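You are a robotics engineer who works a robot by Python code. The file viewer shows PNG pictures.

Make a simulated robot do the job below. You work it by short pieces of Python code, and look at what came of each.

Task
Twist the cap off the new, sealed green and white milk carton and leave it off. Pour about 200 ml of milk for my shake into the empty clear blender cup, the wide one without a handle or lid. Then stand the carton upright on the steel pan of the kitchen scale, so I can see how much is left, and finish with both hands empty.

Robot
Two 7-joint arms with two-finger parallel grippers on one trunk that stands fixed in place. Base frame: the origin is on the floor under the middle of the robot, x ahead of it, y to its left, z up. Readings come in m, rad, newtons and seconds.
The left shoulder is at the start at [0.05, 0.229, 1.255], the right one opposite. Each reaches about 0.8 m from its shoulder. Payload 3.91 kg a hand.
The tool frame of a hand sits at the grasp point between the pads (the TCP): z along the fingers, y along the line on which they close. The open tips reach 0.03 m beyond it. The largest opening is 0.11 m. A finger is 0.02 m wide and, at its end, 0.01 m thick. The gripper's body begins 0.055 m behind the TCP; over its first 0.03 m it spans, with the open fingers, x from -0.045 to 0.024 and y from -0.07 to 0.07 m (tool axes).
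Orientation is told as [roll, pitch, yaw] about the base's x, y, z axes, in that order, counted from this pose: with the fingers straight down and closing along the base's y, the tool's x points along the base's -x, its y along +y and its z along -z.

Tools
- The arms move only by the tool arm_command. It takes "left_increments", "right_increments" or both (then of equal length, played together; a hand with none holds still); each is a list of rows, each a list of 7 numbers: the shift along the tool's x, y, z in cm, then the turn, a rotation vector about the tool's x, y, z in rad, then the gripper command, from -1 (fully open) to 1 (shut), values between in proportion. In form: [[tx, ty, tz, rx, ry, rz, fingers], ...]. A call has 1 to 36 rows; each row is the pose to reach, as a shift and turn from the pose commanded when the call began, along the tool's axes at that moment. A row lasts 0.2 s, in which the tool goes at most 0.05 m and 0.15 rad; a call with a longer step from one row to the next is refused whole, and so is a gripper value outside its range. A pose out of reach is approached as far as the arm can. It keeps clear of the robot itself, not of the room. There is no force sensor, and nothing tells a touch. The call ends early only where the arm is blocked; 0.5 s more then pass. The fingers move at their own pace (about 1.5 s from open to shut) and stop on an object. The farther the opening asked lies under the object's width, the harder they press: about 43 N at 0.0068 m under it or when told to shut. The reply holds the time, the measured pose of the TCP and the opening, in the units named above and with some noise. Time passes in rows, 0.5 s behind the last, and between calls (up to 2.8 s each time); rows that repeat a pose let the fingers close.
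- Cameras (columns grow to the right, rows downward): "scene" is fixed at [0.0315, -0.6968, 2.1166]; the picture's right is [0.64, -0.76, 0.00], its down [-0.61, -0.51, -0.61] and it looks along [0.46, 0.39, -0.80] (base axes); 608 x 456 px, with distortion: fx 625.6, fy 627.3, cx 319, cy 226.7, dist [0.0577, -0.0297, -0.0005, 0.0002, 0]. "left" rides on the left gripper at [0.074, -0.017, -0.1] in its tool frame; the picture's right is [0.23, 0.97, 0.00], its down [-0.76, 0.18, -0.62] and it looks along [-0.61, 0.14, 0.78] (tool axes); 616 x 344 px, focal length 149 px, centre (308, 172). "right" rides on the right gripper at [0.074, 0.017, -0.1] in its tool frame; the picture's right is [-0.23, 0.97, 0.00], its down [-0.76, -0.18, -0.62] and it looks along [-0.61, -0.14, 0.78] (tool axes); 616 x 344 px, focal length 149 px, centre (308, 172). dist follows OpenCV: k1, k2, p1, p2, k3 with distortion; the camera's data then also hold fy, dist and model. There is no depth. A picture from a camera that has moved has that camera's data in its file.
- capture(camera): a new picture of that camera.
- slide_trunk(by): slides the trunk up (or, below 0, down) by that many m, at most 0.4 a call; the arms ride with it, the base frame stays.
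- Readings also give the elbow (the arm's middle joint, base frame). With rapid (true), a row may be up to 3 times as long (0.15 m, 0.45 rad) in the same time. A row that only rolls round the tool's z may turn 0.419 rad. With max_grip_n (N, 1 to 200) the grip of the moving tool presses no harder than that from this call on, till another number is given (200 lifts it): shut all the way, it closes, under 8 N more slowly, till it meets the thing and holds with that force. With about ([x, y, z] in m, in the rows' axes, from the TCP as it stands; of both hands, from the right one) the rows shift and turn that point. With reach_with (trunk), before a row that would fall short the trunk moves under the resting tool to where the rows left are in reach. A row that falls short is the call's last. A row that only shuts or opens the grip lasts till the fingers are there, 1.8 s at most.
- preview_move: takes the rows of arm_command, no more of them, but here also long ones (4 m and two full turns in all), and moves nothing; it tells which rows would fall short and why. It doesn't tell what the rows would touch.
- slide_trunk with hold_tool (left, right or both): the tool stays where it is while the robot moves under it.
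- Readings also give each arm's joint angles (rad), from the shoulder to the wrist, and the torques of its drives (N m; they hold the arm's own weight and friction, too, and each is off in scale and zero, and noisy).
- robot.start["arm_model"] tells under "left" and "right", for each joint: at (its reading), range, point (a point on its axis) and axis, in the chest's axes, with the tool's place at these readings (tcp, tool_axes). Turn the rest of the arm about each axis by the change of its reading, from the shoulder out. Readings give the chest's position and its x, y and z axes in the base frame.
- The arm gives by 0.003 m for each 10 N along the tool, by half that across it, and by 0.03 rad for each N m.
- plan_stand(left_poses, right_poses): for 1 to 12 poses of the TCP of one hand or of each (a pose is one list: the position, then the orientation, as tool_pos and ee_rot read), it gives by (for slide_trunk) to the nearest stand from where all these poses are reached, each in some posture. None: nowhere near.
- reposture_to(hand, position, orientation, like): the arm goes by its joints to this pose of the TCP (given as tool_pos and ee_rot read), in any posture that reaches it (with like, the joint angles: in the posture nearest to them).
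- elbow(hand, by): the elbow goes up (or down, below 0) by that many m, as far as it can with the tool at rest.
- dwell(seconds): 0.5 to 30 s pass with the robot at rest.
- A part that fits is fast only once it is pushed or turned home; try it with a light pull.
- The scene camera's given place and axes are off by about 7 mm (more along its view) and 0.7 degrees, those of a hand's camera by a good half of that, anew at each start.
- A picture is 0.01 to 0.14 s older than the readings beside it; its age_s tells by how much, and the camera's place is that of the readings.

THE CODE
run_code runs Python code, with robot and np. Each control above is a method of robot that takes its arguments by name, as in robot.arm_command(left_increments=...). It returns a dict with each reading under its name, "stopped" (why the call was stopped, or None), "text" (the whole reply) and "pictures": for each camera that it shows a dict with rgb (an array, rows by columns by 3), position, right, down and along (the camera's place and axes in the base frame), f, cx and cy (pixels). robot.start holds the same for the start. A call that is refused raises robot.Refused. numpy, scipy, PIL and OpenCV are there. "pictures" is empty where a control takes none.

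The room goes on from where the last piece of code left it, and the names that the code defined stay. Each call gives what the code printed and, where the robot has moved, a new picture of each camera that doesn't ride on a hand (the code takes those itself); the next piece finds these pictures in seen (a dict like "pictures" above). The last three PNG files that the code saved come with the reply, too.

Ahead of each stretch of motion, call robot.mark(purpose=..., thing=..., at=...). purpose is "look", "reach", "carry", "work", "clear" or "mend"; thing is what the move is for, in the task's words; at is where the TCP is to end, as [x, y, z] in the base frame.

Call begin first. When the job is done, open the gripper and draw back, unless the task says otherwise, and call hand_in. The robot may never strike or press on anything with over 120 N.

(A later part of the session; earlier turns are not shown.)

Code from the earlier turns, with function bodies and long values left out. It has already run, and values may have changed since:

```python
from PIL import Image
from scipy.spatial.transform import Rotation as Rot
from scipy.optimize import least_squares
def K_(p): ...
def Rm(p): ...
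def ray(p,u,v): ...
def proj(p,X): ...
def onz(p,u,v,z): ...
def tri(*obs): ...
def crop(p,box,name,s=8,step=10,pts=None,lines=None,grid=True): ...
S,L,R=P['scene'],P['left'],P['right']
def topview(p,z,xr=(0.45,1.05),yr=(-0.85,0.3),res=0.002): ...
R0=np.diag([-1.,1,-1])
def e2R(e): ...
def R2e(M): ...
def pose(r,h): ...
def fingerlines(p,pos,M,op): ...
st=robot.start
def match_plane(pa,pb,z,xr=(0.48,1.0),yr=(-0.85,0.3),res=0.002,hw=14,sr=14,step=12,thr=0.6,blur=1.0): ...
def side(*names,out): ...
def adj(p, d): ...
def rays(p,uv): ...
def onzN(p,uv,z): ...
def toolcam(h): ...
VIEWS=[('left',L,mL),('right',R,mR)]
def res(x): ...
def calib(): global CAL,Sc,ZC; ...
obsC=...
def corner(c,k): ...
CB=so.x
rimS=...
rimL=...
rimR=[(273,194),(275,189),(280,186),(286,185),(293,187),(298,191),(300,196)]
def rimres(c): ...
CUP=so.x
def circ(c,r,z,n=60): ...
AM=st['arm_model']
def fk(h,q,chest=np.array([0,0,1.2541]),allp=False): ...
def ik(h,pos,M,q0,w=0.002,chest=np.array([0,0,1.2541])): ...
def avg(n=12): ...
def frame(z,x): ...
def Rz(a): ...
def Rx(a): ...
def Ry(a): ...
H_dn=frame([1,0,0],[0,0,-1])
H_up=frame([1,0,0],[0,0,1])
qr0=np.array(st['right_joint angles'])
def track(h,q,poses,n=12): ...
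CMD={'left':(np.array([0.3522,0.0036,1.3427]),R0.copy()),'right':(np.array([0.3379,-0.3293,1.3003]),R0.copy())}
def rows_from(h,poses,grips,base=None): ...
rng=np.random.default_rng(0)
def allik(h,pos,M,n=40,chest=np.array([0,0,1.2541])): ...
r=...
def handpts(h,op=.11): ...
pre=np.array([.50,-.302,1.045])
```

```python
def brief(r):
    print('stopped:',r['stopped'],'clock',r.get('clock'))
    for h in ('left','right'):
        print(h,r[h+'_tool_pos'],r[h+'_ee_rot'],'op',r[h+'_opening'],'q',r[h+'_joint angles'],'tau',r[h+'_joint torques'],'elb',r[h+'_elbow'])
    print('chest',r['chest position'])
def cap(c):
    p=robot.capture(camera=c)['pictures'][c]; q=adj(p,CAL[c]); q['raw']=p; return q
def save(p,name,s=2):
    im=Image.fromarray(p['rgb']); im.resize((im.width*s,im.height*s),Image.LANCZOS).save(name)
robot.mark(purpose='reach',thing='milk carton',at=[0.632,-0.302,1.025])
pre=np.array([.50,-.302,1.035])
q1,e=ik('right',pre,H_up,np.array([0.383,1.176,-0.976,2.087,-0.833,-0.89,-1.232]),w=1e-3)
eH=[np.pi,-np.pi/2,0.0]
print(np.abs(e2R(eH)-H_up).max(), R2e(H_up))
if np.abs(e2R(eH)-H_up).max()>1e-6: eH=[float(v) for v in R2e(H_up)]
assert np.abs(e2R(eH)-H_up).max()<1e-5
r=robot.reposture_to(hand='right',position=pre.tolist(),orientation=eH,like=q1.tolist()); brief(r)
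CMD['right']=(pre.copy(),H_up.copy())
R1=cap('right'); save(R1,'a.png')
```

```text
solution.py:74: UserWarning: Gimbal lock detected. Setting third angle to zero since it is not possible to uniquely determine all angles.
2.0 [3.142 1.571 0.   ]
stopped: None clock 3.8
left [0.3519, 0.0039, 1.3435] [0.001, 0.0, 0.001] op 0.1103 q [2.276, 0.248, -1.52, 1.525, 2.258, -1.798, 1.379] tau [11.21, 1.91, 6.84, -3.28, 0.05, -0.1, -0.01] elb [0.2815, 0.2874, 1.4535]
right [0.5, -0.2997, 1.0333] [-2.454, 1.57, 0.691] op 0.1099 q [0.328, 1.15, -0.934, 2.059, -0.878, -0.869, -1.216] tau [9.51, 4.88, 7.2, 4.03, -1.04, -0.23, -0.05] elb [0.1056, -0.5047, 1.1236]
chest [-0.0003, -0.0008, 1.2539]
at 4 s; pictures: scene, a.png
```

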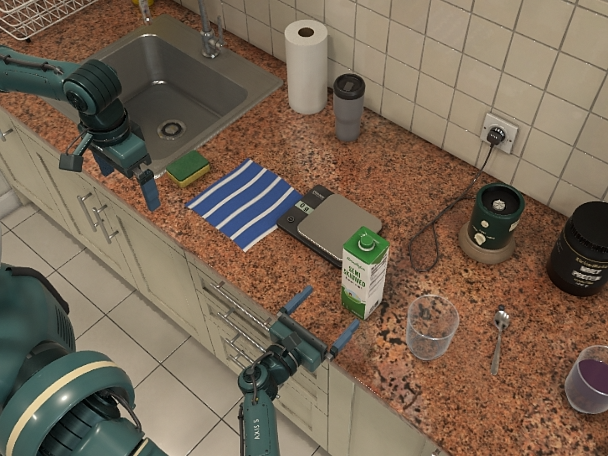

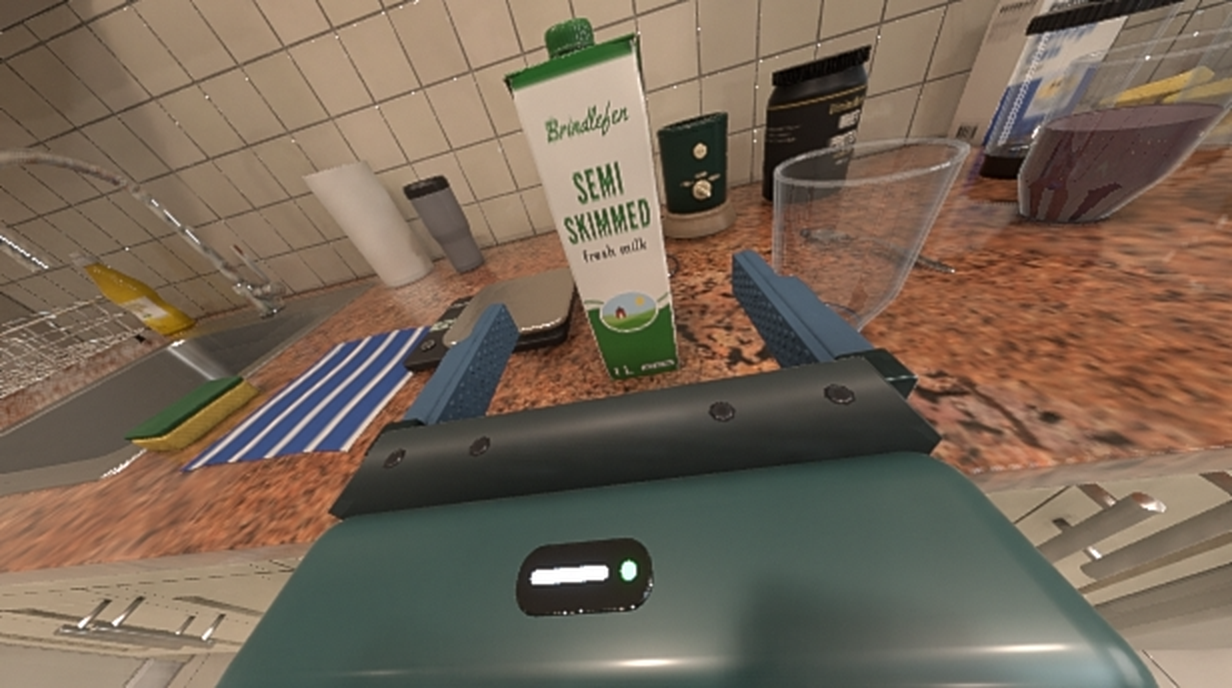

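```python
S1=cap('scene')
m1=match_plane(S1,R1,ZC,xr=(0.45,0.85),yr=(-.8,.1),thr=.6,sr=6,step=8,hw=12)
print(len(m1)); print(m1[::4,4:].round(4))
VIEWS.append(('right',R1['raw'],m1)); x=calib(); print(x[19:].reshape(-1,6).round(4))
Lc=adj(adj(L,CAL['left']),x[19:25]); Rc=adj(adj(R,CAL['right']),x[25:31]); R1c=adj(adj(R1['raw'],CAL['right']),x[31:37])
def boxlines(p,c):
    E=[]
    for k in (0,1): E.append(proj(p,[corner(c,(a,b,k)) for a,b in((-1,-1),(-1,1),(1,1),(1,-1),(-1,-1))]))
    for a,b in((-1,-1),(-1,1),(1,1),(1,-1)): E.append(proj(p,[corner(c,(a,b,0)),corner(c,(a,b,1))]))
    return E
crop(R1c,(245,0,330,55),'a.png',14,step=5,lines=boxlines(R1c,CB))
crop(R1c,(375,60,495,180),'b.png',9,lines=[proj(R1c,circ(CUP,CUP[3],CUP[2]))])
crop(R1c,(240,120,350,200),'c.png',10,lines=boxlines(R1c,CB))
```

```text
172
[[ 0.785  0.718 -0.368 -0.011 -0.003]
 [ 0.819  0.702 -0.368 -0.01  -0.002]
 [ 0.653  0.702 -0.64  -0.01   0.004]
 [ 0.801  0.702 -0.704 -0.011  0.005]
 [ 0.602  0.686 -0.528 -0.01   0.002]
 [ 0.942  0.686 -0.672 -0.01   0.004]
 [ 0.847  0.686 -0.736 -0.011  0.005]
 [ 0.601  0.67  -0.56  -0.01   0.002]
 [ 0.802  0.67  -0.624 -0.01   0.003]
 [ 0.929  0.67  -0.688 -0.01   0.004]
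 [ 0.866  0.67  -0.752 -0.01   0.005]
 [ 0.666  0.654 -0.544 -0.009  0.002]
 [ 0.906  0.654 -0.608 -0.01   0.003]
 [ 0.943  0.654 -0.672 -0.009  0.004]
 [ 0.849  0.654 -0.736 -0.01   0.005]
 [ 0.792  0.638 -0.208 -0.008 -0.005]
 [ 0.8    0.638 -0.56  -0.009  0.002]
 [ 0.887  0.638 -0.624 -0.009  0.003]
 [ 0.912  0.638 -0.688 -0.009  0.004]
 [ 0.918  0.622 -0.176 -0.008 -0.005]
 [ 0.969  0.622 -0.368 -0.008 -0.002]
 [ 0.94   0.622 -0.56  -0.008  0.002]
 [ 0.898  0.622 -0.624 -0.008  0.003]
 [ 0.948  0.622 -0.688 -0.009  0.004]
 [ 0.737  0.606 -0.208 -0.007 -0.004]
 [ 0.855  0.606 -0.528 -0.008  0.001]
 [ 0.957  0.606 -0.592 -0.008  0.002]
 [ 0.931  0.606 -0.656 -0.008  0.003]
 [ 0.856  0.59  -0.528 -0.008  0.001]
 [ 0.968  0.59  -0.592 -0.008  0.002]
 [ 0.894  0.59  -0.656 -0.008  0.003]
 [ 0.953  0.574 -0.56  -0.007  0.002]
 [ 0.94   0.574 -0.624 -0.007  0.003]
 [ 0.94   0.558 -0.544 -0.007  0.002]
 [ 0.929  0.558 -0.608 -0.007  0.002]
 [ 0.936  0.542  0.032 -0.006 -0.007]
 [ 0.952  0.542 -0.528 -0.006  0.001]
 [ 0.923  0.542 -0.592 -0.007  0.002]
 [ 0.947  0.526  0.032 -0.005 -0.006]
 [ 0.959  0.526 -0.528 -0.006  0.001]
 [ 0.692  0.526 -0.592 -0.007  0.002]
 [ 0.892  0.51   0.016 -0.005 -0.006]
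 [ 0.941  0.51  -0.528 -0.006  0.001]]
{'scene': array([-0.004, -0.   , -0.006, -0.003,  0.004,  0.001]), 'left': array([-0.   , -0.001,  0.011,  0.001, -0.003,  0.   ]), 'right': array([ 0.   ,  0.001,  0.003, -0.   , -0.005,  0.001])} 0.9090018891183341 rms 0.3689146255713575 sd z 0.0013091166426662407
[ 0.3 -1.   1.7 -0.1 -0.9 -0.8 -1.7  0.9 -0.5 -0.9  0.3  0.2 -0.7 -0.1 -1.4 -0.1 -0.7 -0.5 -0.3 -0.4 -0.6 -0.  -0.1 -0.1  0.1  0.5 -0.1  0.1]
[[ 0.     0.001 -0.001  0.    -0.     0.   ]
 [ 0.001 -0.     0.    -0.    -0.002  0.001]
 [ 0.001  0.001 -0.     0.001 -0.    -0.001]]
at 4 s; pictures: a.png, b.png, c.png
```

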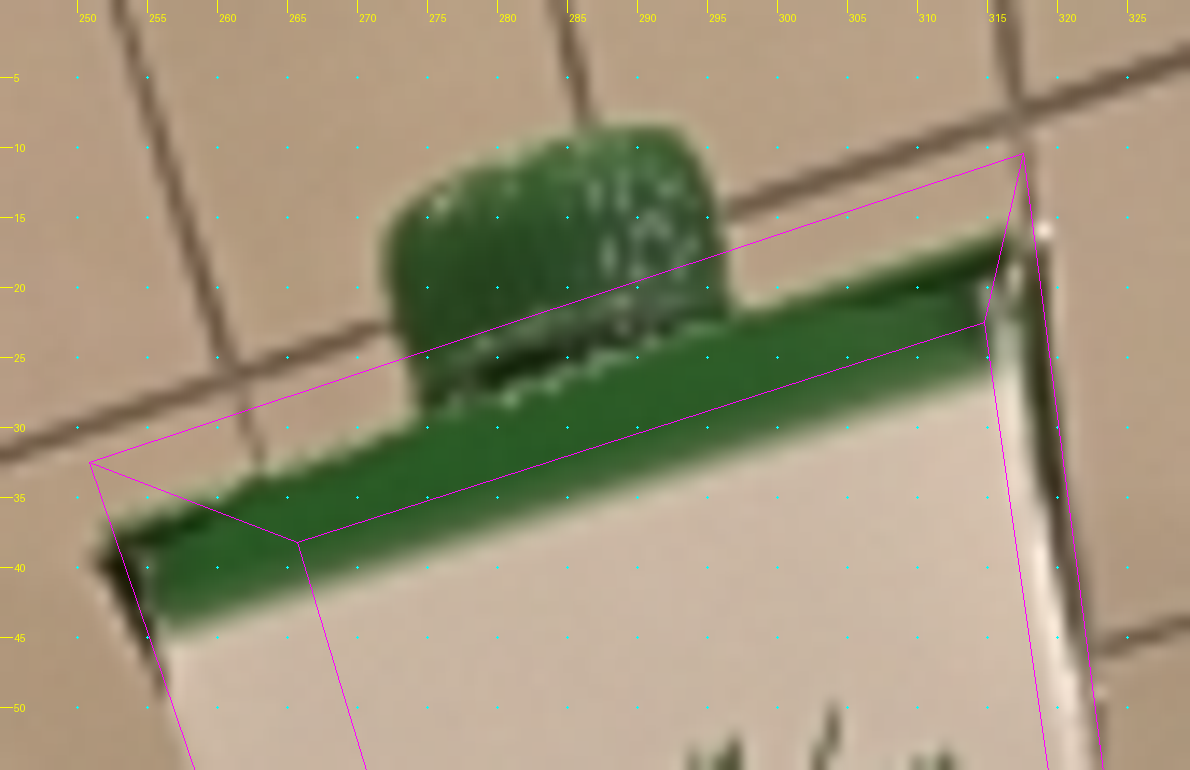

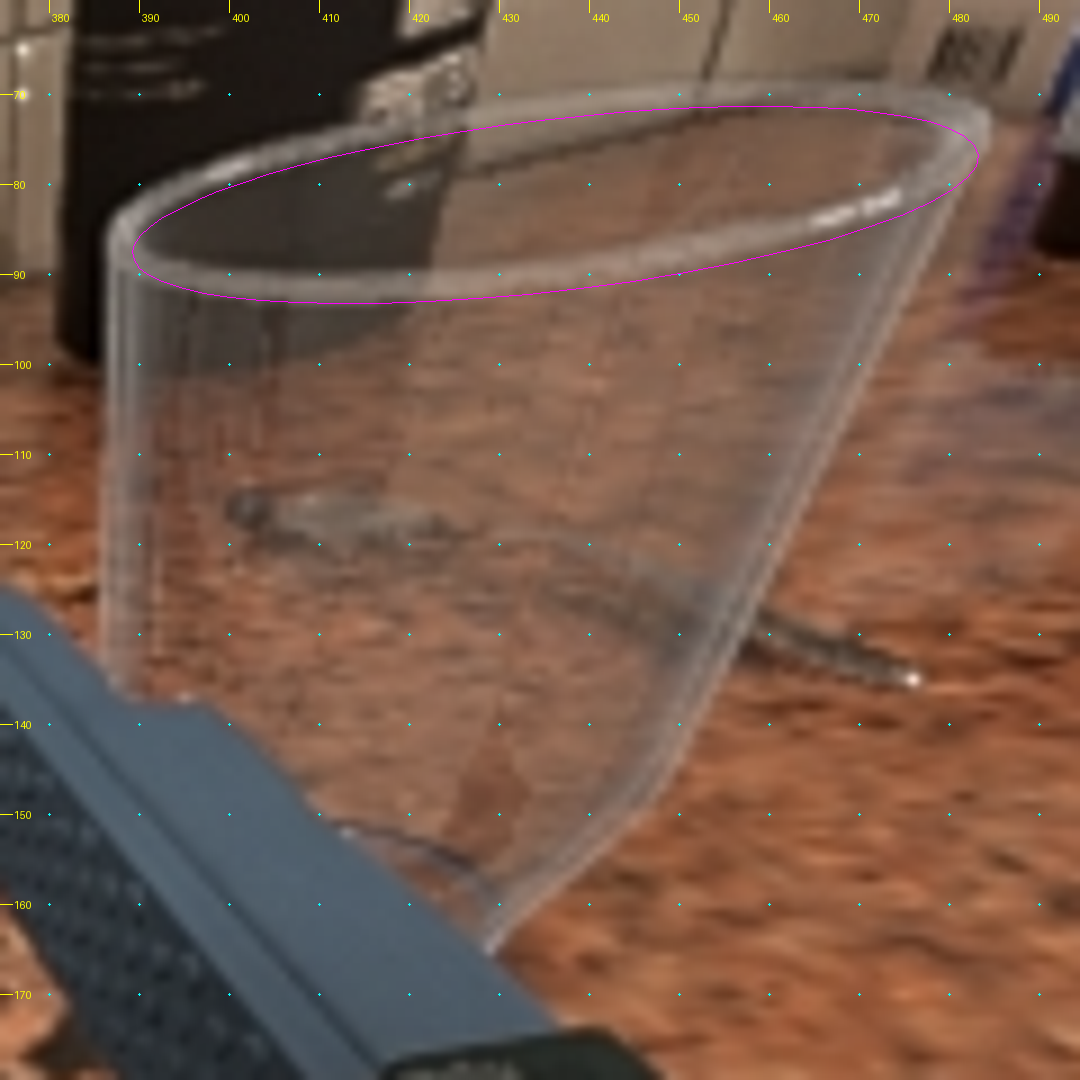

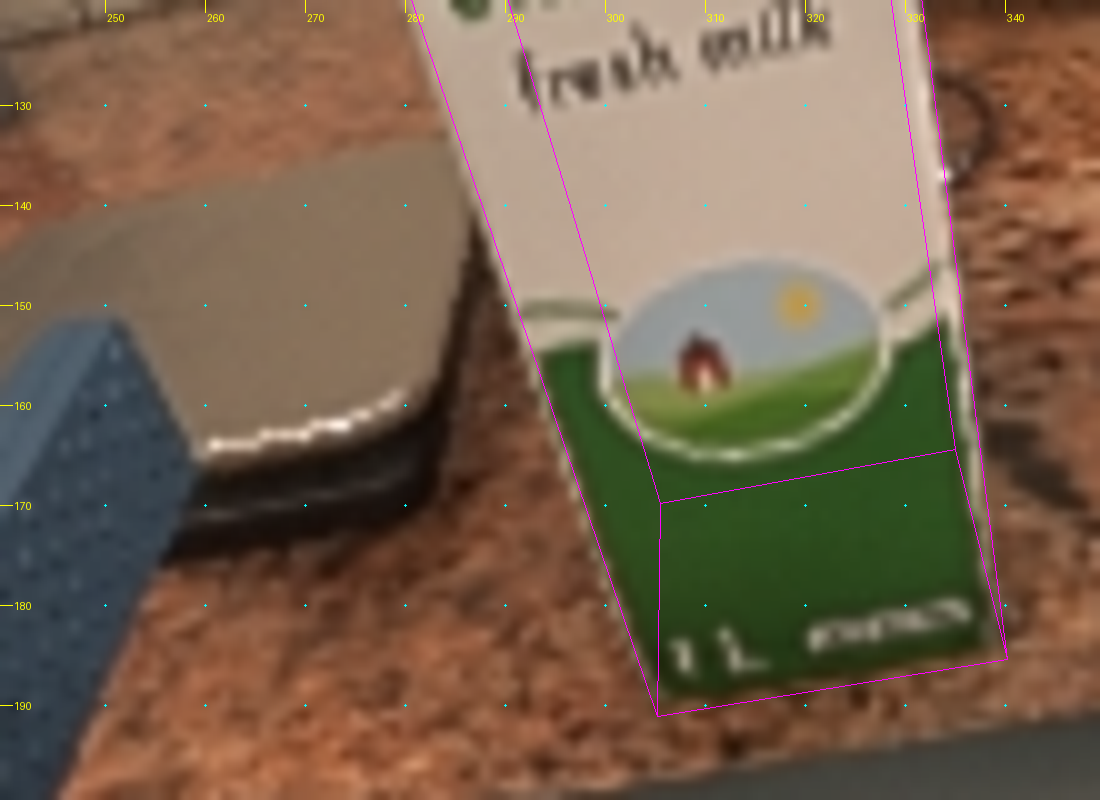

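```python
np.set_printoptions(precision=4)
obsR={(-1,1,0):(305.3,190),(-1,-1,0):(339.7,185),(-1,1,1):(252,37.5),(-1,-1,1):(317.7,15.5)}
so=least_squares(lambda c:np.concatenate([proj(Sc,corner(c,k))[0]-v for k,v in obsC.items()]+[proj(R1c,corner(c,k))[0]-v for k,v in obsR.items()]),CB)
CB=so.x; print(CB,so.fun.round(1),'top',ZC+CB[5])
print('cap top centre',tri((Sc,366.4,239.3),(R1c,282.5,12.3)))
print('cap front top',onz(R1c,282,10.5,1.15))
# cap diameter in R1
o,d1=ray(R1c,272.3,20); o,d2=ray(R1c,295.6,14); print('cap dia',np.linalg.norm(d1-d2)*np.linalg.norm(np.array([CB[0],CB[1],1.14])-o))
# cup
rimR1=[(387.8,86),(392,81.5),(400,78),(415,74),(435,71.3),(455,70),(472,70.3),(481,72),(482.5,75),(478,79.5),(470,82.5),(455,86.5),(440,89.5),(420,91.2),(400,91),(391,89)]
def rimres(c):
    o=[]
    for p,uv in ((Sc,rimS),(Lc,rimL),(Rc,rimR),(R1c,rimR1)):
        C=proj(p,circ(c,c[3],c[2],720)); o+= [np.min(np.linalg.norm(C-q,axis=1)) for q in uv]
    return np.array(o)
so=least_squares(rimres,CUP,x_scale=.001,diff_step=1e-4); CUP=so.x; print('cup',CUP,so.fun.round(1))
def sil(p,u,v,c):
    o,d=ray(p,u,v); t=np.linspace(.05,2,8000); X=o+t[:,None]*d; rr=np.linalg.norm(X[:,:2]-c[:2],axis=1); k=rr.argmin(); return round(rr[k],4),round(X[k,2]-ZC,4)
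for uv in [(484.5,73),(479.5,84),(471,100),(462.3,120),(455.3,135),(448,148),(440,155.5),(432,162),(429.3,165.5),(386.3,87),(386,100),(385.7,120),(385.5,133)]: print(uv,sil(R1c,*uv,CUP))
for uv in [(458.6,322),(455,332),(450,342),(445,351),(407,314),(406,326),(405.3,338)]: print('S',uv,sil(Sc,*uv,CUP))
```

```text
[ 0.6316 -0.3011  0.0099  0.0657  0.0658  0.221 ] [ 0.1  1.1 -0.7 -0.9 -0.3 -0.1  1.3  0.   0.5  0.6  0.7  1.   0.2 -0.3 -0.6  0.6 -0.1 -0.3 -0.2 -0.4 -0.6  0.3] top 1.1300151518613106
cap top centre (array([ 0.6317, -0.3004,  1.1452]), [array([0.2, 0.2]), array([-0.5, -0.1])])
cap front top [ 0.6517 -0.2993  1.15  ]
cap dia 0.02602645300656423
cup [ 0.6314 -0.4708  1.0426  0.0485] [0.  0.1 0.7 0.4 0.3 0.6 0.2 0.2 0.4 0.2 0.1 0.5 0.1 0.1 0.4 0.  0.7 0.1 0.6 0.1 0.1 0.4 0.1 0.9 0.5 0.3 0.1 0.2 0.3 0.6 0.3 0.1 0.3 0.4 0.4 0.2 0.5 0.2 0.5
 0.  0.2 0.1 0.1 0.3 0.1 0.1 0.1]
(484.5, 73) (np.float64(0.0494), np.float64(0.136))
(479.5, 84) (np.float64(0.0491), np.float64(0.1252))
(471, 100) (np.float64(0.0476), np.float64(0.1077))
(462.3, 120) (np.float64(0.0473), np.float64(0.0824))
(455.3, 135) (np.float64(0.0465), np.float64(0.0602))
(448, 148) (np.float64(0.0444), np.float64(0.038))
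(440, 155.5) (np.float64(0.0386), np.float64(0.0221))
(432, 162) (np.float64(0.0316), np.float64(0.0063))
(429.3, 165.5) (np.float64(0.0297), np.float64(-0.0019))
(386.3, 87) (np.float64(0.0505), np.float64(0.1326))
(386, 100) (np.float64(0.0493), np.float64(0.1142))
(385.7, 120) (np.float64(0.0471), np.float64(0.082))
(385.5, 133) (np.float64(0.0454), np.float64(0.0582))
S (458.6, 322) (np.float64(0.0493), np.float64(0.1482))
S (455, 332) (np.float64(0.0492), np.float64(0.1079))
S (450, 342) (np.float64(0.0465), np.float64(0.0631))
S (445, 351) (np.float64(0.043), np.float64(0.0198))
S (407, 314) (np.float64(0.0492), np.float64(0.1195))
S (406, 326) (np.float64(0.0461), np.float64(0.0715))
S (405.3, 338) (np.float64(0.0421), np.float64(0.021))
at 4 s; pictures: none, as the robot has not moved
```

```python
def ease(t): return t*t*(3-2*t)
def seg(a,b,n,f=ease):
    rv=Rot.from_matrix(a[1].T@b[1]).as_rotvec()
    return [(np.array(a[0])+(np.array(b[0])-a[0])*f(t),a[1]@Rot.from_rotvec(rv*f(t)).as_matrix()) for t in np.linspace(0,1,n+1)[1:]]
GR={'left':-1.,'right':-1.}; LOG=[]
def go(left=None,right=None,gl=None,gr=None,preview=False,quiet=False,**kw):
    a={}
    if left is not None: a['left_increments']=rows_from('left',left,GR['left'] if gl is None else gl)
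    if right is not None: a['right_increments']=rows_from('right',right,GR['right'] if gr is None else gr)
    if preview:
        r=robot.preview_move(**a); print(r['text']); return r
    r=robot.arm_command(**a,**kw)
    for h,ps in (('left',left),('right',right)):
        if ps is not None:
            CMD[h]=(np.array(ps[-1][0]),ps[-1][1].copy()); GR[h]=a[h+'_increments'][-1][6]
            p,M=pose(r,h)
            if not quiet: print(h,'err pos',(p-CMD[h][0]).round(4),'rot',Rot.from_matrix(M@CMD[h][1].T).as_rotvec().round(4))
    LOG.append(r)
    if not quiet: brief(r)
    if r['stopped'] or 'short' in r['text']: print('!!',r['text'])
    return r
G=(np.array([.634,-.3015,1.026]),H_up.copy())
r=go(right=seg(CMD['right'],G,7))
p,M=pose(r,'right')
if r['stopped'] is None and np.linalg.norm(p-G[0])<.005:
    r=go(right=[G],gr=1,max_grip_n=28)
R2=cap('right'); save(R2,'a.png')
```

```text
right err pos [0.0009 0.0023 0.0012] rot [-0.0002 -0.0008  0.0066]
stopped: None clock 5.5
left [0.3519, 0.004, 1.3433] [0.001, 0.0, 0.001] op 0.1103 q [2.276, 0.246, -1.52, 1.525, 2.258, -1.798, 1.379] tau [10.88, 2.5, 6.92, -3.49, 0.09, -0.14, -0.02] elb [0.2833, 0.2865, 1.4533]
right [0.6349, -0.2992, 1.0272] [2.838, 1.57, -0.297] op 0.1099 q [0.63, 0.834, -0.955, 1.56, -0.817, -0.592, -1.29] tau [15.81, 3.41, 7.54, 4.72, -0.7, -0.34, -0.08] elb [0.1873, -0.4476, 1.0846]
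chest [0.0006, 0.0008, 1.2546]
right err pos [0.0014 0.0017 0.0009] rot [-0.0008 -0.0016 -0.0034]
stopped: None clock 7.5
left [0.3519, 0.0039, 1.3433] [0.001, 0.0, 0.001] op 0.1103 q [2.276, 0.246, -1.52, 1.525, 2.26, -1.798, 1.379] tau [11.3, 2.58, 6.73, -3.35, 0.05, -0.13, -0.02] elb [0.2833, 0.2865, 1.4533]
right [0.6354, -0.2998, 1.0269] [2.679, 1.569, -0.466] op 0.0672 q [0.63, 0.834, -0.955, 1.564, -0.81, -0.606, -1.299] tau [15.81, 3.39, 7.4, 4.6, -0.8, -0.22, -0.02] elb [0.1873, -0.4476, 1.0846]
chest [0.0005, 0.0008, 1.2546]
at 8 s; pictures: scene, a.png
```

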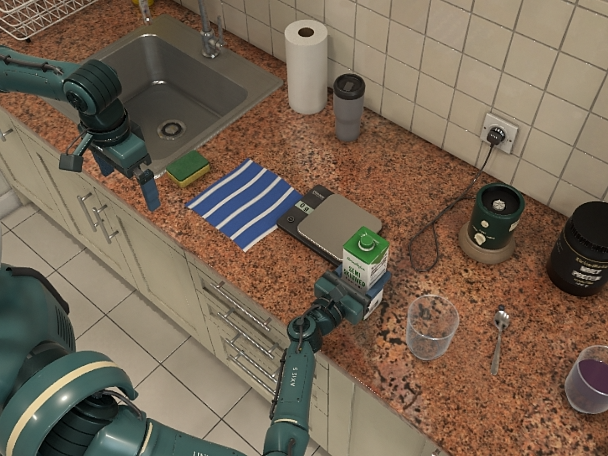

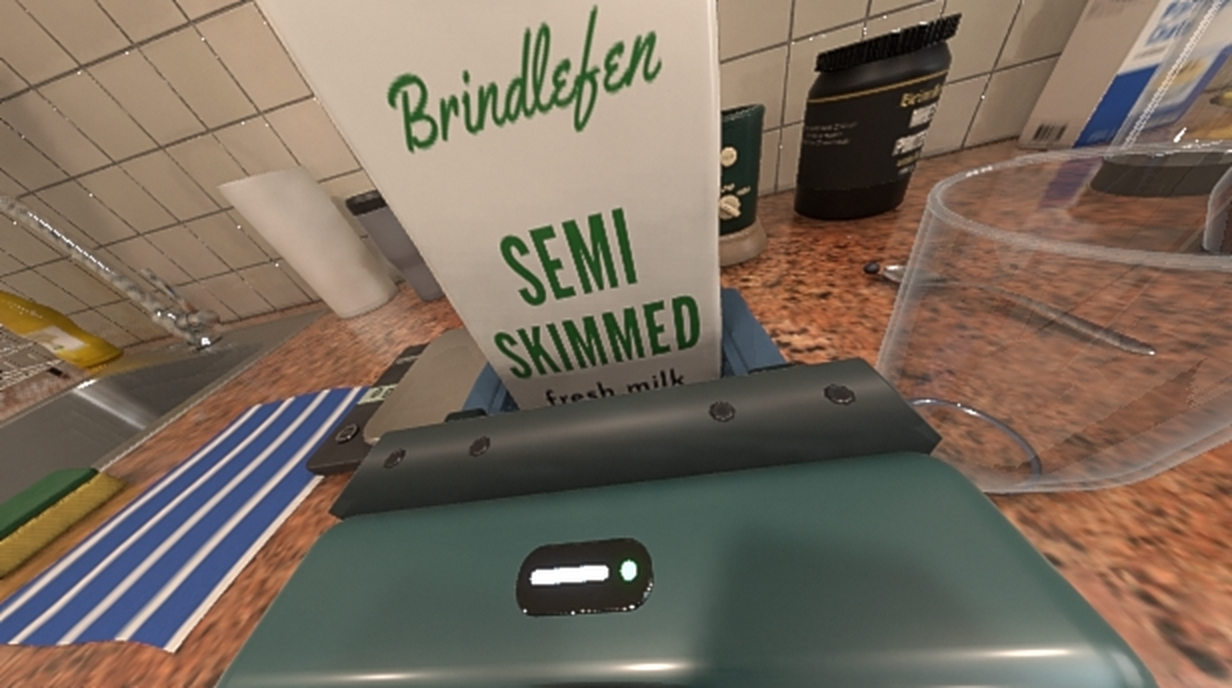

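```python
pG,MG=pose(r,'right'); TAU_EMPTY=np.array(r['right_joint torques'])
# carton frame in the right tool: centre of the bottom, axis = tool x
CART=np.array([ZC-pG[2],0,CB[0]-pG[0]]); print(CART)
def trap(t,a=.2):
    v=1/(1-a)
    return v*t*t/(2*a) if t<a else (1-v*(1-t)**2/(2*a) if t>1-a else v*(t-a/2))
def bez(Ps,t):
    Ps=[np.array(p,float) for p in Ps]
    while len(Ps)>1: Ps=[a+(b-a)*t for a,b in zip(Ps,Ps[1:])]
    return Ps[0]
def bpath(Ps,M0,M1,n,f=ease,fr=None):
    rv=Rot.from_matrix(M0.T@M1).as_rotvec(); fr=fr or f
    return [(bez(Ps,f(t)),M0@Rot.from_rotvec(rv*fr(t)).as_matrix()) for t in np.linspace(0,1,n+1)[1:]]
def rows_from(h,poses,grips,base=None):
    p0,M0=CMD[h] if base is None else base; out=[]
    if np.isscalar(grips): grips=[grips]*len(poses)
    for (p,M),g in zip(poses,grips):
        out.append([*map(float,100*M0.T@(np.array(p)-p0)),*map(float,Rot.from_matrix(M0.T@M).as_rotvec()),float(g)])
    return out
TW=np.array([.533,-.03,1.058]); MTW=Rz(.45)@H_up
ql=np.array(r['left_joint angles']); qr=np.array(r['right_joint angles'])
track('right',qr,[(TW,MTW)])
track('left',ql,[([.53,-.032,1.245],R0),([.53,-.032,1.19],R0),([.54,-.03,.94],R0)])
n=34
rp=bpath([G[0],G[0]+[0,0,.05],[.56,-.24,1.065],TW],H_up,MTW,18); rp+= [rp[-1]]*(n-18)
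def lpath(yaw,end,n):
    return [(bez([CMD['left'][0],[.45,-.01,1.35],[end[0],end[1],1.31],end],ease(t)),Rz(yaw*trap(t,.12))@R0) for t in np.linspace(0,1,n+1)[1:]]
for yaw in (-3.8,-4.0,-4.2,-4.4):
    print(yaw); go(left=lpath(yaw,[.53,-.032,1.24],n),right=rp,preview=True)
```

```text
[-0.1179  0.     -0.0038]
[ 0.533 -0.03   1.058] [ 0.71  0.58 -1.21  1.9  -0.65 -0.72 -1.66] err 0.0000 elbow [ 0.231 -0.383  1.054]
[ 0.53  -0.032  1.245] [ 1.99 -0.07 -1.71  0.82  2.   -1.74  0.9 ] err 0.0000 elbow [0.332 0.187 1.378]
[ 0.53  -0.032  1.19 ] [ 1.92 -0.02 -1.75  0.95  1.96 -1.63  0.96] err 0.0000 elbow [0.342 0.202 1.356]
[ 0.54 -0.03  0.94] [ 1.5  -0.07 -1.95  0.89  1.76 -1.24  0.94] err 0.0000 elbow [0.357 0.189 1.225]
-3.8
left hand would fall short: row 27, 28, 29, 30, 31, 32, 33, 34 (row 27: joint 3, 5, 7 at its end (1 is at the shoulder); short by 0.002 m and 0.716 rad; another posture of the arm reaches the last pose; with reach_with the robot looks for a place from which the rows are in reach)
-4.0
left hand would fall short: row 26, 27, 28, 29, 30, 31 (row 26: joint 3, 5, 7 at its end (1 is at the shoulder); short by 0.001 m and 0.681 rad; another posture of the arm reaches the last pose; with reach_with the robot looks for a place from which the rows are in reach)
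-4.2
left hand would fall short: row 25, 26, 27, 28, 29 (row 25: joint 5, 7 at its end (1 is at the shoulder); short by 0.001 m and 0.663 rad; another posture of the arm reaches the last pose; with reach_with the robot looks for a place from which the rows are in reach)
-4.4
left hand would fall short: row 24, 25, 26, 27, 28 (row 24: joint 5, 7 at its end (1 is at the shoulder); short by 0.002 m and 0.646 rad; another posture of the arm reaches the last pose; with reach_with the robot looks for a place from which the rows are in reach)
at 8 s; pictures: scene
```

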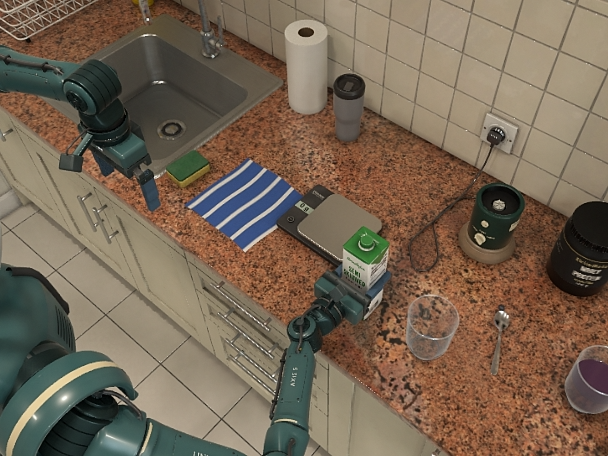

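```python
def rows_from(h,poses,grips,base=None):
    p0,M0=CMD[h] if base is None else base; out=[]; prev=np.zeros(3)
    if np.isscalar(grips): grips=[grips]*len(poses)
    for (p,M),g in zip(poses,grips):
        rv=Rot.from_matrix(M0.T@M).as_rotvec(); a=np.linalg.norm(rv)
        if a>1e-9:
            rv=min([rv/a*(a+2*np.pi*k) for k in(-2,-1,0,1)],key=lambda v:np.linalg.norm(v-prev))
        prev=rv
        out.append([*map(float,100*M0.T@(np.array(p)-p0)),*map(float,rv),float(g)])
    return out
for yaw in (-3.4,-3.6,-3.8,-4.0,-4.2):
    print(yaw); go(left=lpath(yaw,[.53,-.032,1.24],n),right=rp,preview=True)
```

```text
-3.4
every row is in reach
-3.6
every row is in reach
-3.8
every row is in reach
-4.0
every row is in reach
-4.2
left hand would fall short: row 31, 32, 33, 34 (row 31: joint 7 at its end (1 is at the shoulder); short by 0.003 m and 0.105 rad; another posture of the arm reaches the last pose; with reach_with the robot looks for a place from which the rows are in reach)
at 8 s; pictures: scene
```

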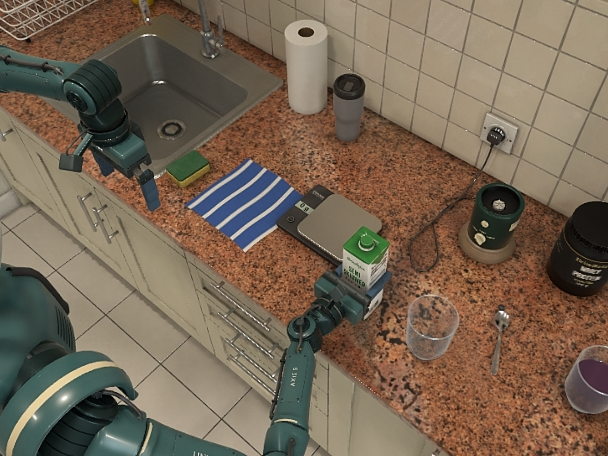

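```python
robot.mark(purpose='carry',thing='milk carton',at=TW.tolist())
n=32
rp=bpath([G[0],G[0]+[0,0,.05],[.56,-.24,1.065],TW],H_up,MTW,20); rp+= [rp[-1]]*(n-20)
YAW0=-3.7
lp=lpath(YAW0,[.53,-.032,1.235],n)
gl=[-1]*16+list(np.linspace(-1,.05,10))+[.05]*6
r=go(left=lp,right=rp,gl=gl)
L3=cap('left'); R3=cap('right'); S3=cap('scene'); save(L3,'a.png'); save(R3,'b.png')
```

```text
left err pos [0.0001 0.0018 0.0017] rot [ 0.0007  0.0031 -0.0012]
right err pos [-0.0008  0.0008 -0.0002] rot [ 0.0018  0.0004 -0.0016]
stopped: None clock 14.4
left [0.5301, -0.0302, 1.2367] [0.001, -0.003, 2.582] op 0.0527 q [1.878, -0.054, -1.492, 0.853, 1.772, -1.819, -2.756] tau [15.48, 1.82, 6.24, -1.46, -0.03, -0.13, -0.07] elb [0.3431, 0.1908, 1.3499]
right [0.5322, -0.0292, 1.0578] [-1.811, 1.569, 1.779] op 0.0694 q [0.716, 0.583, -1.223, 1.909, -0.654, -0.731, -1.644] tau [18.12, -0.45, 8.78, 7.34, -1.92, 0.2, -0.07] elb [0.2332, -0.3836, 1.0571]
chest [0.0013, -0.0007, 1.2554]
at 14 s; pictures: scene, a.png, b.png
```

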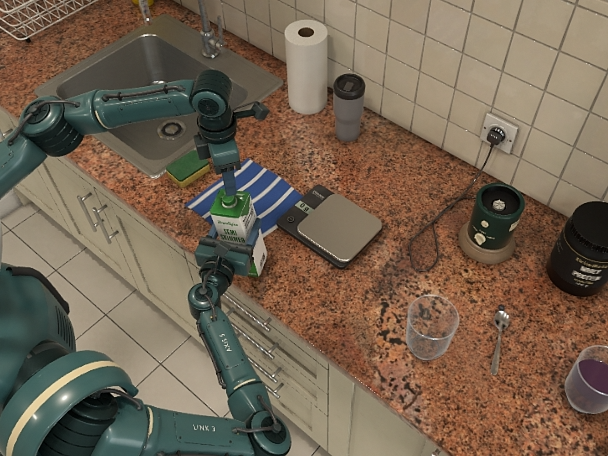

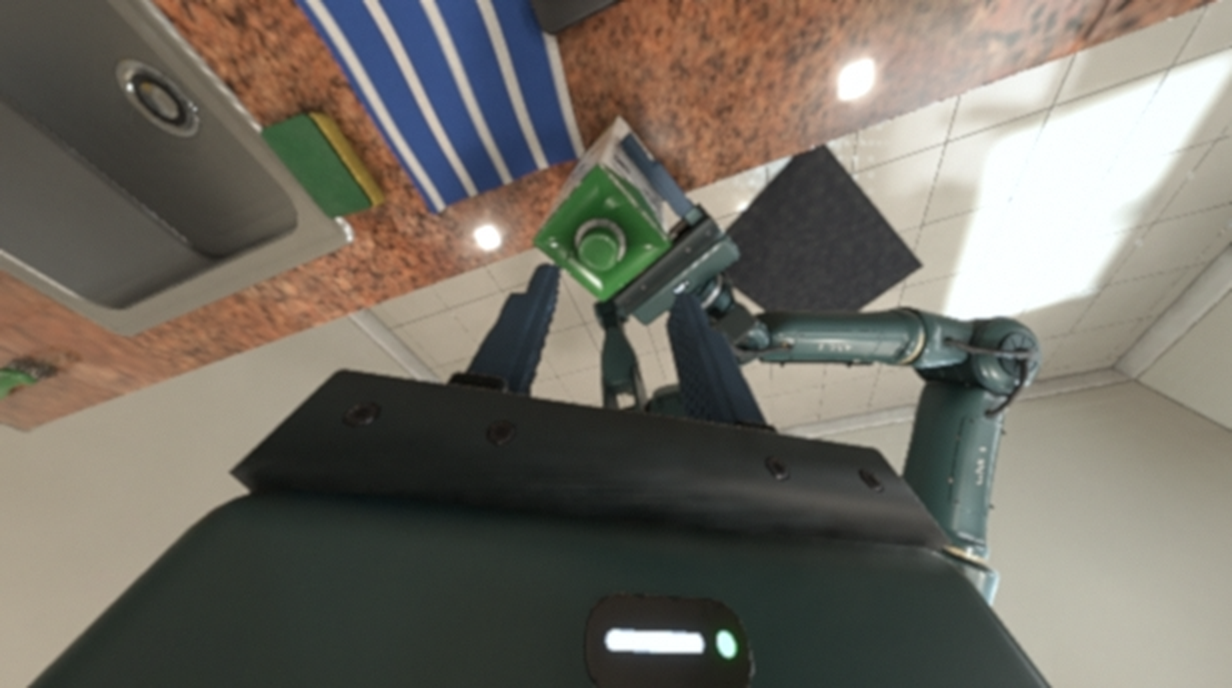

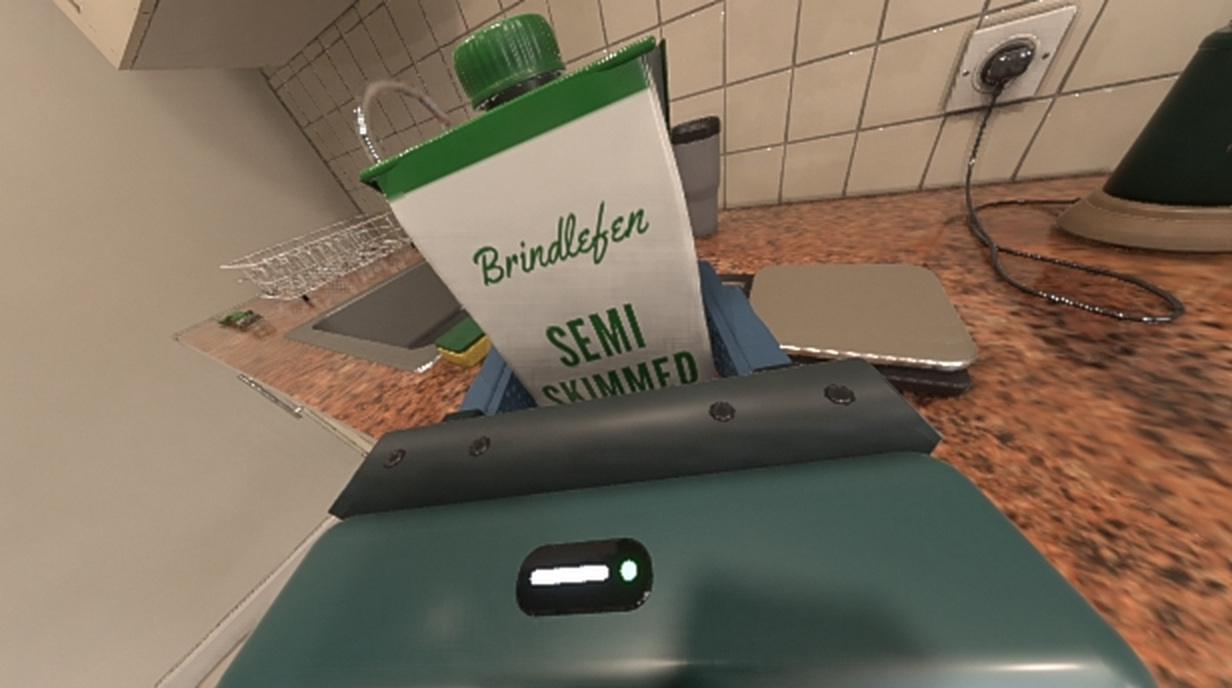

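```python
print(r['text'])
crop(S3,(185,150,285,290),'a.png',8)
crop(L3,(255,50,375,170),'b.png',9)
crop(R3,(170,0,400,215),'c.png',5)
```

```text
clock: 14.4
left_tool_pos: [0.5301, -0.0302, 1.2367]
left_ee_rot: [0.001, -0.003, 2.582]
left_opening: 0.0527
left_joint angles: [1.878, -0.054, -1.492, 0.853, 1.772, -1.819, -2.756]
left_joint torques: [15.48, 1.82, 6.24, -1.46, -0.03, -0.13, -0.07]
left_elbow: [0.3431, 0.1908, 1.3499]
right_tool_pos: [0.5322, -0.0292, 1.0578]
right_ee_rot: [-1.811, 1.569, 1.779]
right_opening: 0.0694
right_joint angles: [0.716, 0.583, -1.223, 1.909, -0.654, -0.731, -1.644]
right_joint torques: [18.12, -0.45, 8.78, 7.34, -1.92, 0.2, -0.07]
right_elbow: [0.2332, -0.3836, 1.0571]
left joints allow a turn about the tool's z of: [0.175, -5.934]
right joints allow a turn about the tool's z of: [3.316, -2.269]
trunk travel left (down, up): [-0.475, 0.028]
chest position: [0.0013, -0.0007, 1.2554]
chest axes: [[1.0, 0.0, -0.0004], [0.0, 1.0, 0.0], [0.0004, 0.0, 1.0]]
at 14 s; pictures: a.png, b.png, c.png
```

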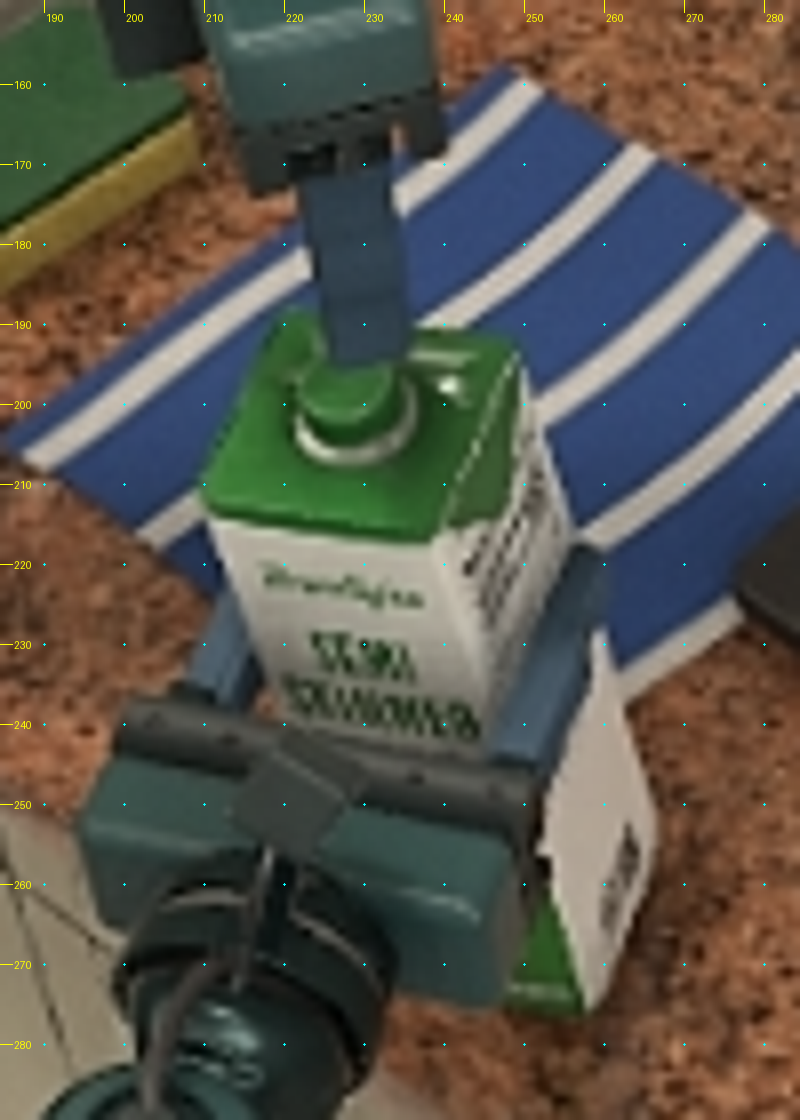

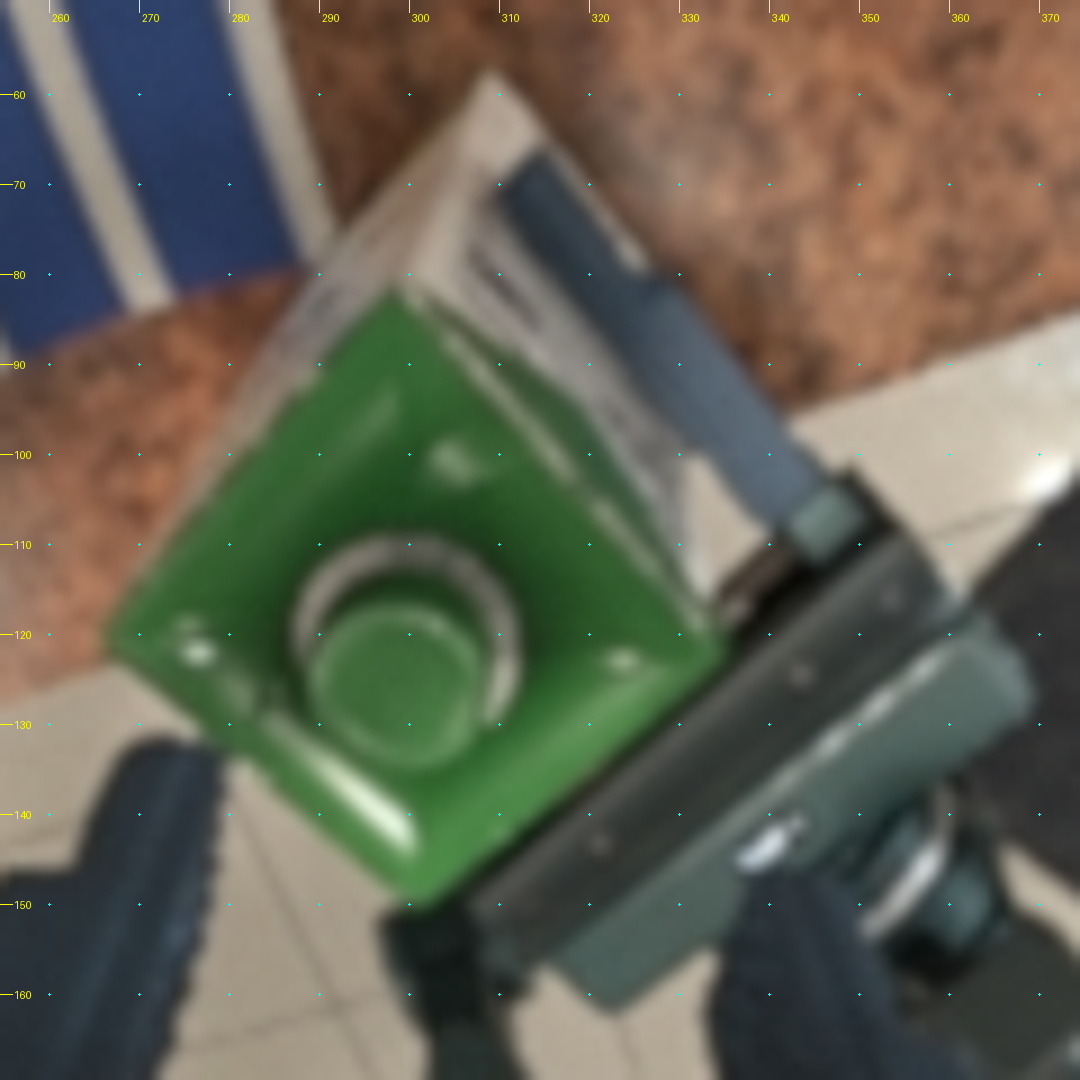

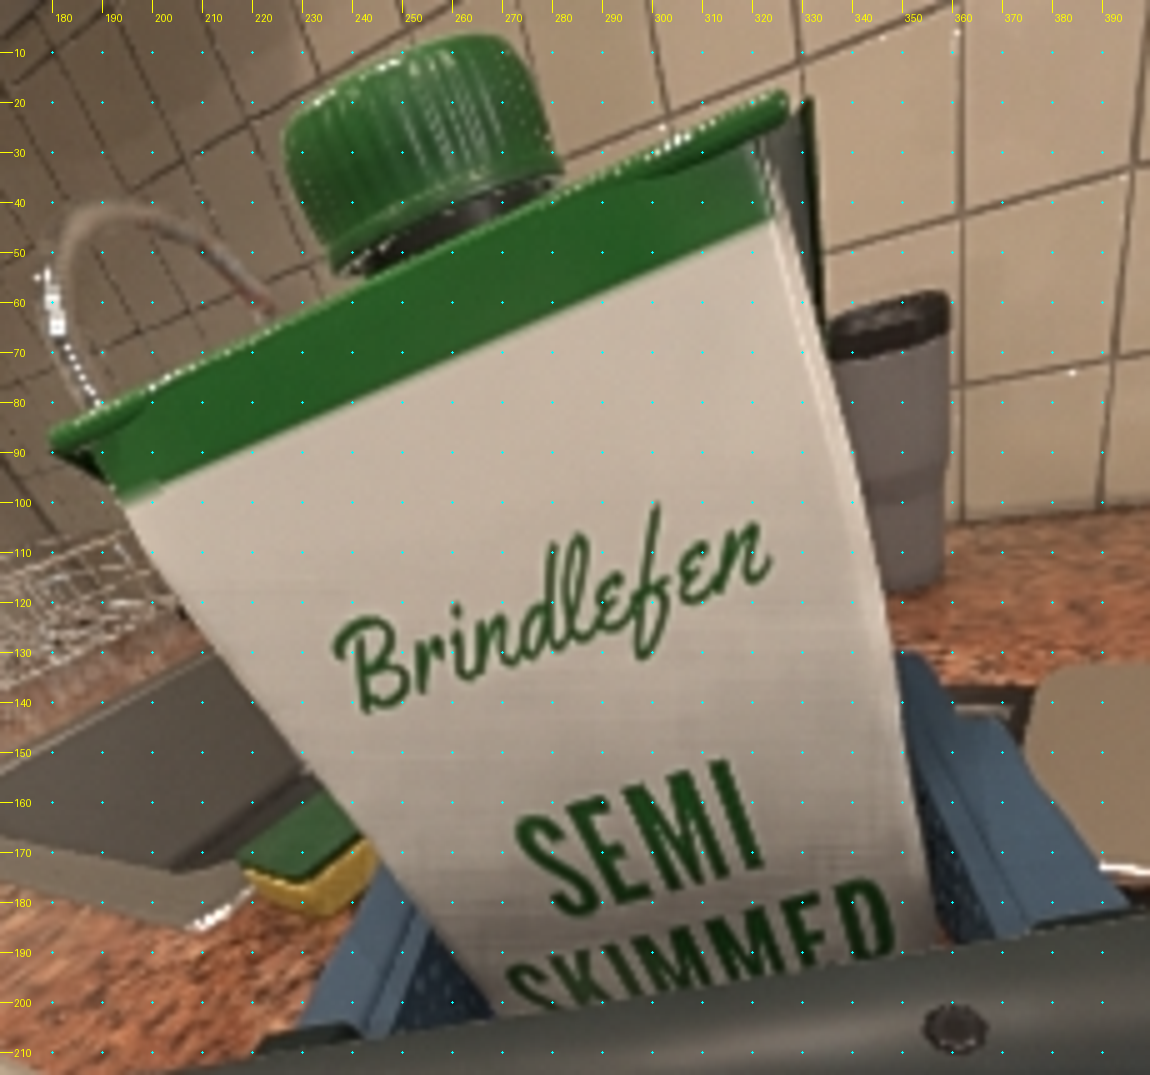

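```python
def cpt(c,k,W=.067,Hh=.221):
    return c[:3]+Rot.from_rotvec(c[3:6]).apply([k[0]*W/2,k[1]*W/2,k[2]*Hh])
def fitcarton(obs,c0,free=False):
    def f(c):
        W,Hh=(c[6],c[7]) if free else (.067,.221)
        return np.concatenate([proj(p,cpt(c,k,W,Hh))[0]-v for p,o in obs for k,v in o.items()])
    so=least_squares(f,list(c0)+([.067,.221] if free else [])); c=so.x
    print('pose',c,'axis',Rot.from_rotvec(c[3:6]).as_matrix()[:,2],'res',so.fun.round(1))
    print('bottom corners z',[cpt(c,(a,b,0)).round(4) for a in(-1,1) for b in(-1,1)]); print('top centre',cpt(c,(0,0,1)))
    return c
obs=[(S3,{(-1,-1,1):(238.5,217),(-1,1,1):(209.3,211.5),(1,1,1):(219,188.3),(1,-1,1):(249.7,192.3),(-1,-1,0):(257.5,276.3),(1,-1,0):(266.7,253)}),
     (L3,{(1,-1,1):(298.5,81),(1,1,1):(265.5,120.5),(-1,1,1):(301,151),(-1,-1,1):(335.7,122),(1,-1,0):(309,57)}),
     (R3,{(-1,1,1):(179.5,86),(-1,-1,1):(327,17.5)})]
c3=fitcarton(obs,[.53,-.03,.91,0,0,.45]); c3f=fitcarton(obs,[.53,-.03,.91,0,0,.45],True)
p,M=pose(r,'right'); Mc=Rot.from_rotvec(c3[3:6]).as_matrix()
print('tcp in carton',Mc.T@(p-c3[:3])); print('tool axes in carton',Mc.T@M)
def jac(h,q,pt):
    # torque to hold a downward unit force at pt
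    m=AM[h]; T=np.eye(3); p,M,J=fk(h,q,allp=True); o=[]
    for i in range(7):
        a=T@np.array(m['axis'][i]); o.append(np.cross(a,pt-J[i])[2]); T=T@Rot.from_rotvec(np.array(m['axis'][i])/np.linalg.norm(m['axis'][i])*(q[i]-m['at'][i])).as_matrix()
    return np.array(o)
for rr in [st]+LOG:
    q=np.array(rr['right_joint angles']); p,M,J=fk('right',q,allp=True)
    print('tau',rr['right_joint torques']); print('  tcp',jac('right',q,p),'\n  hand',jac('right',q,p-.12*M[:,2]),'\n  fore',jac('right',q,(J[3]+J[5])/2)[:4],'upper',jac('right',q,(J[1]+J[3])/2)[:2])
```

```text
pose [ 0.5448 -0.0389  0.9146 -0.0898 -0.0262  0.4224] axis [-0.0441  0.0816  0.9957] res [ 0.5 -1.6 -0.9 -1.3  1.6 -2.2  0.7 -1.4  0.1  0.7  0.5  0.7 -0.3 -4.7 -3.1 -3.5 -2.1 -1.4 -0.5 -0.8  0.2 -1.5 -6.   3.6  3.1  0.1]
bottom corners z [array([ 0.5279, -0.083 ,  0.9175]), array([ 0.5006, -0.0222,  0.9113]), array([ 0.589 , -0.0555,  0.9179]), array([0.5617, 0.0053, 0.9117])]
top centre [ 0.5351 -0.0208  1.1346]
pose [ 0.5453 -0.0398  0.9159 -0.0905 -0.0372  0.449   0.0626  0.2204] axis [-0.0559  0.0791  0.9953] res [ 0.2 -1.9  0.6 -0.7  1.4 -0.4 -1.1 -0.5  0.4 -0.6 -0.5  0.6  0.6  0.3  1.1 -1.1  0.1 -2.2 -1.2 -0.6 -0.1 -0.2 -1.4  0.6  0.5  0.1]
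bottom corners z [array([ 0.5296, -0.0844,  0.9186]), array([ 0.5007, -0.0244,  0.9122]), array([ 0.59  , -0.0553,  0.9196]), array([0.561 , 0.0048, 0.9132])]
top centre [ 0.533  -0.0223  1.1359]
tcp in carton [-0.0066  0.0007  0.1439]
tool axes in carton [[ 0.0063  0.0253  0.9997]
 [-0.0943 -0.9952  0.0258]
 [ 0.9955 -0.0944 -0.0039]]
tau [8.07, 4.85, 5.92, -4.44, 0.02, 0.03, 0.01]
  tcp [ 0.2879  0.0997  0.2294 -0.1965  0.0001 -0.0002  0.    ] 
  hand [ 0.2878  0.0998  0.2293 -0.1964  0.0001 -0.0001  0.    ] 
  fore [ 0.1583  0.1724  0.122  -0.0982] upper [0.0144 0.1224]
tau [15.81, 3.41, 7.54, 4.72, -0.7, -0.34, -0.08]
  tcp [ 0.5851  0.0569  0.4054  0.2334 -0.1018 -0.053  -0.    ] 
  hand [ 0.4651  0.0574  0.3162  0.1866 -0.0375 -0.0195 -0.    ] 
  fore [0.2671 0.1172 0.1404 0.0796] upper [0.0696 0.0883]
tau [15.81, 3.39, 7.4, 4.6, -0.8, -0.22, -0.02]
  tcp [ 0.5847  0.0578  0.4046  0.2328 -0.1042 -0.0516 -0.    ] 
  hand [ 0.4647  0.0573  0.316   0.1865 -0.0384 -0.019  -0.    ] 
  fore [0.2669 0.1168 0.1404 0.0798] upper [0.0696 0.0883]
tau [18.12, -0.45, 8.78, 7.34, -1.92, 0.2, -0.07]
  tcp [ 0.4816 -0.1503  0.3743  0.2929 -0.1265  0.0142 -0.    ] 
  hand [ 0.3735 -0.111   0.2862  0.2316 -0.0466  0.0052 -0.    ] 
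  fore [0.2462 0.0144 0.125  0.0979] upper [0.0909 0.0585]
at 14 s; pictures: none, as the robot has not moved
```

```python
robot.mark(purpose='mend',thing='milk carton',at=[.546,-.0375,1.026])
A=(np.array([.5388,-.042,1.055]),MTW); B=(np.array([.547,-.038,1.026]),MTW)
ps=seg(CMD['right'],A,4)+[A]*2+seg(A,B,5)
r=go(right=ps,gr=[1]*4+[-.55]*7)
L4=cap('left'); R4=cap('right'); S4=cap('scene')
crop(S4,(185,150,285,290),'a.png',7)
crop(L4,(255,50,375,170),'b.png',8)
save(R4,'c.png')
```

```text
right err pos [ 0.0014  0.0004 -0.0006] rot [ 0.0002 -0.0018  0.0026]
stopped: None clock 17.1
left [0.53, -0.0302, 1.2366] [0.001, -0.003, 2.582] op 0.0527 q [1.878, -0.054, -1.494, 0.852, 1.77, -1.817, -2.756] tau [16.39, 2.17, 6.27, -1.15, 0.04, -0.13, -0.03] elb [0.3431, 0.1908, 1.3499]
right [0.5484, -0.0376, 1.0254] [2.793, 1.569, 0.104] op 0.0856 q [0.661, 0.562, -1.194, 1.785, -0.785, -0.63, -1.538] tau [14.58, 0.1, 6.99, 5.81, -0.87, 0.05, 0.02] elb [0.2214, -0.3803, 1.0434]
chest [0.0009, -0.0007, 1.2553]
at 17 s; pictures: scene, a.png, b.png, c.png
```

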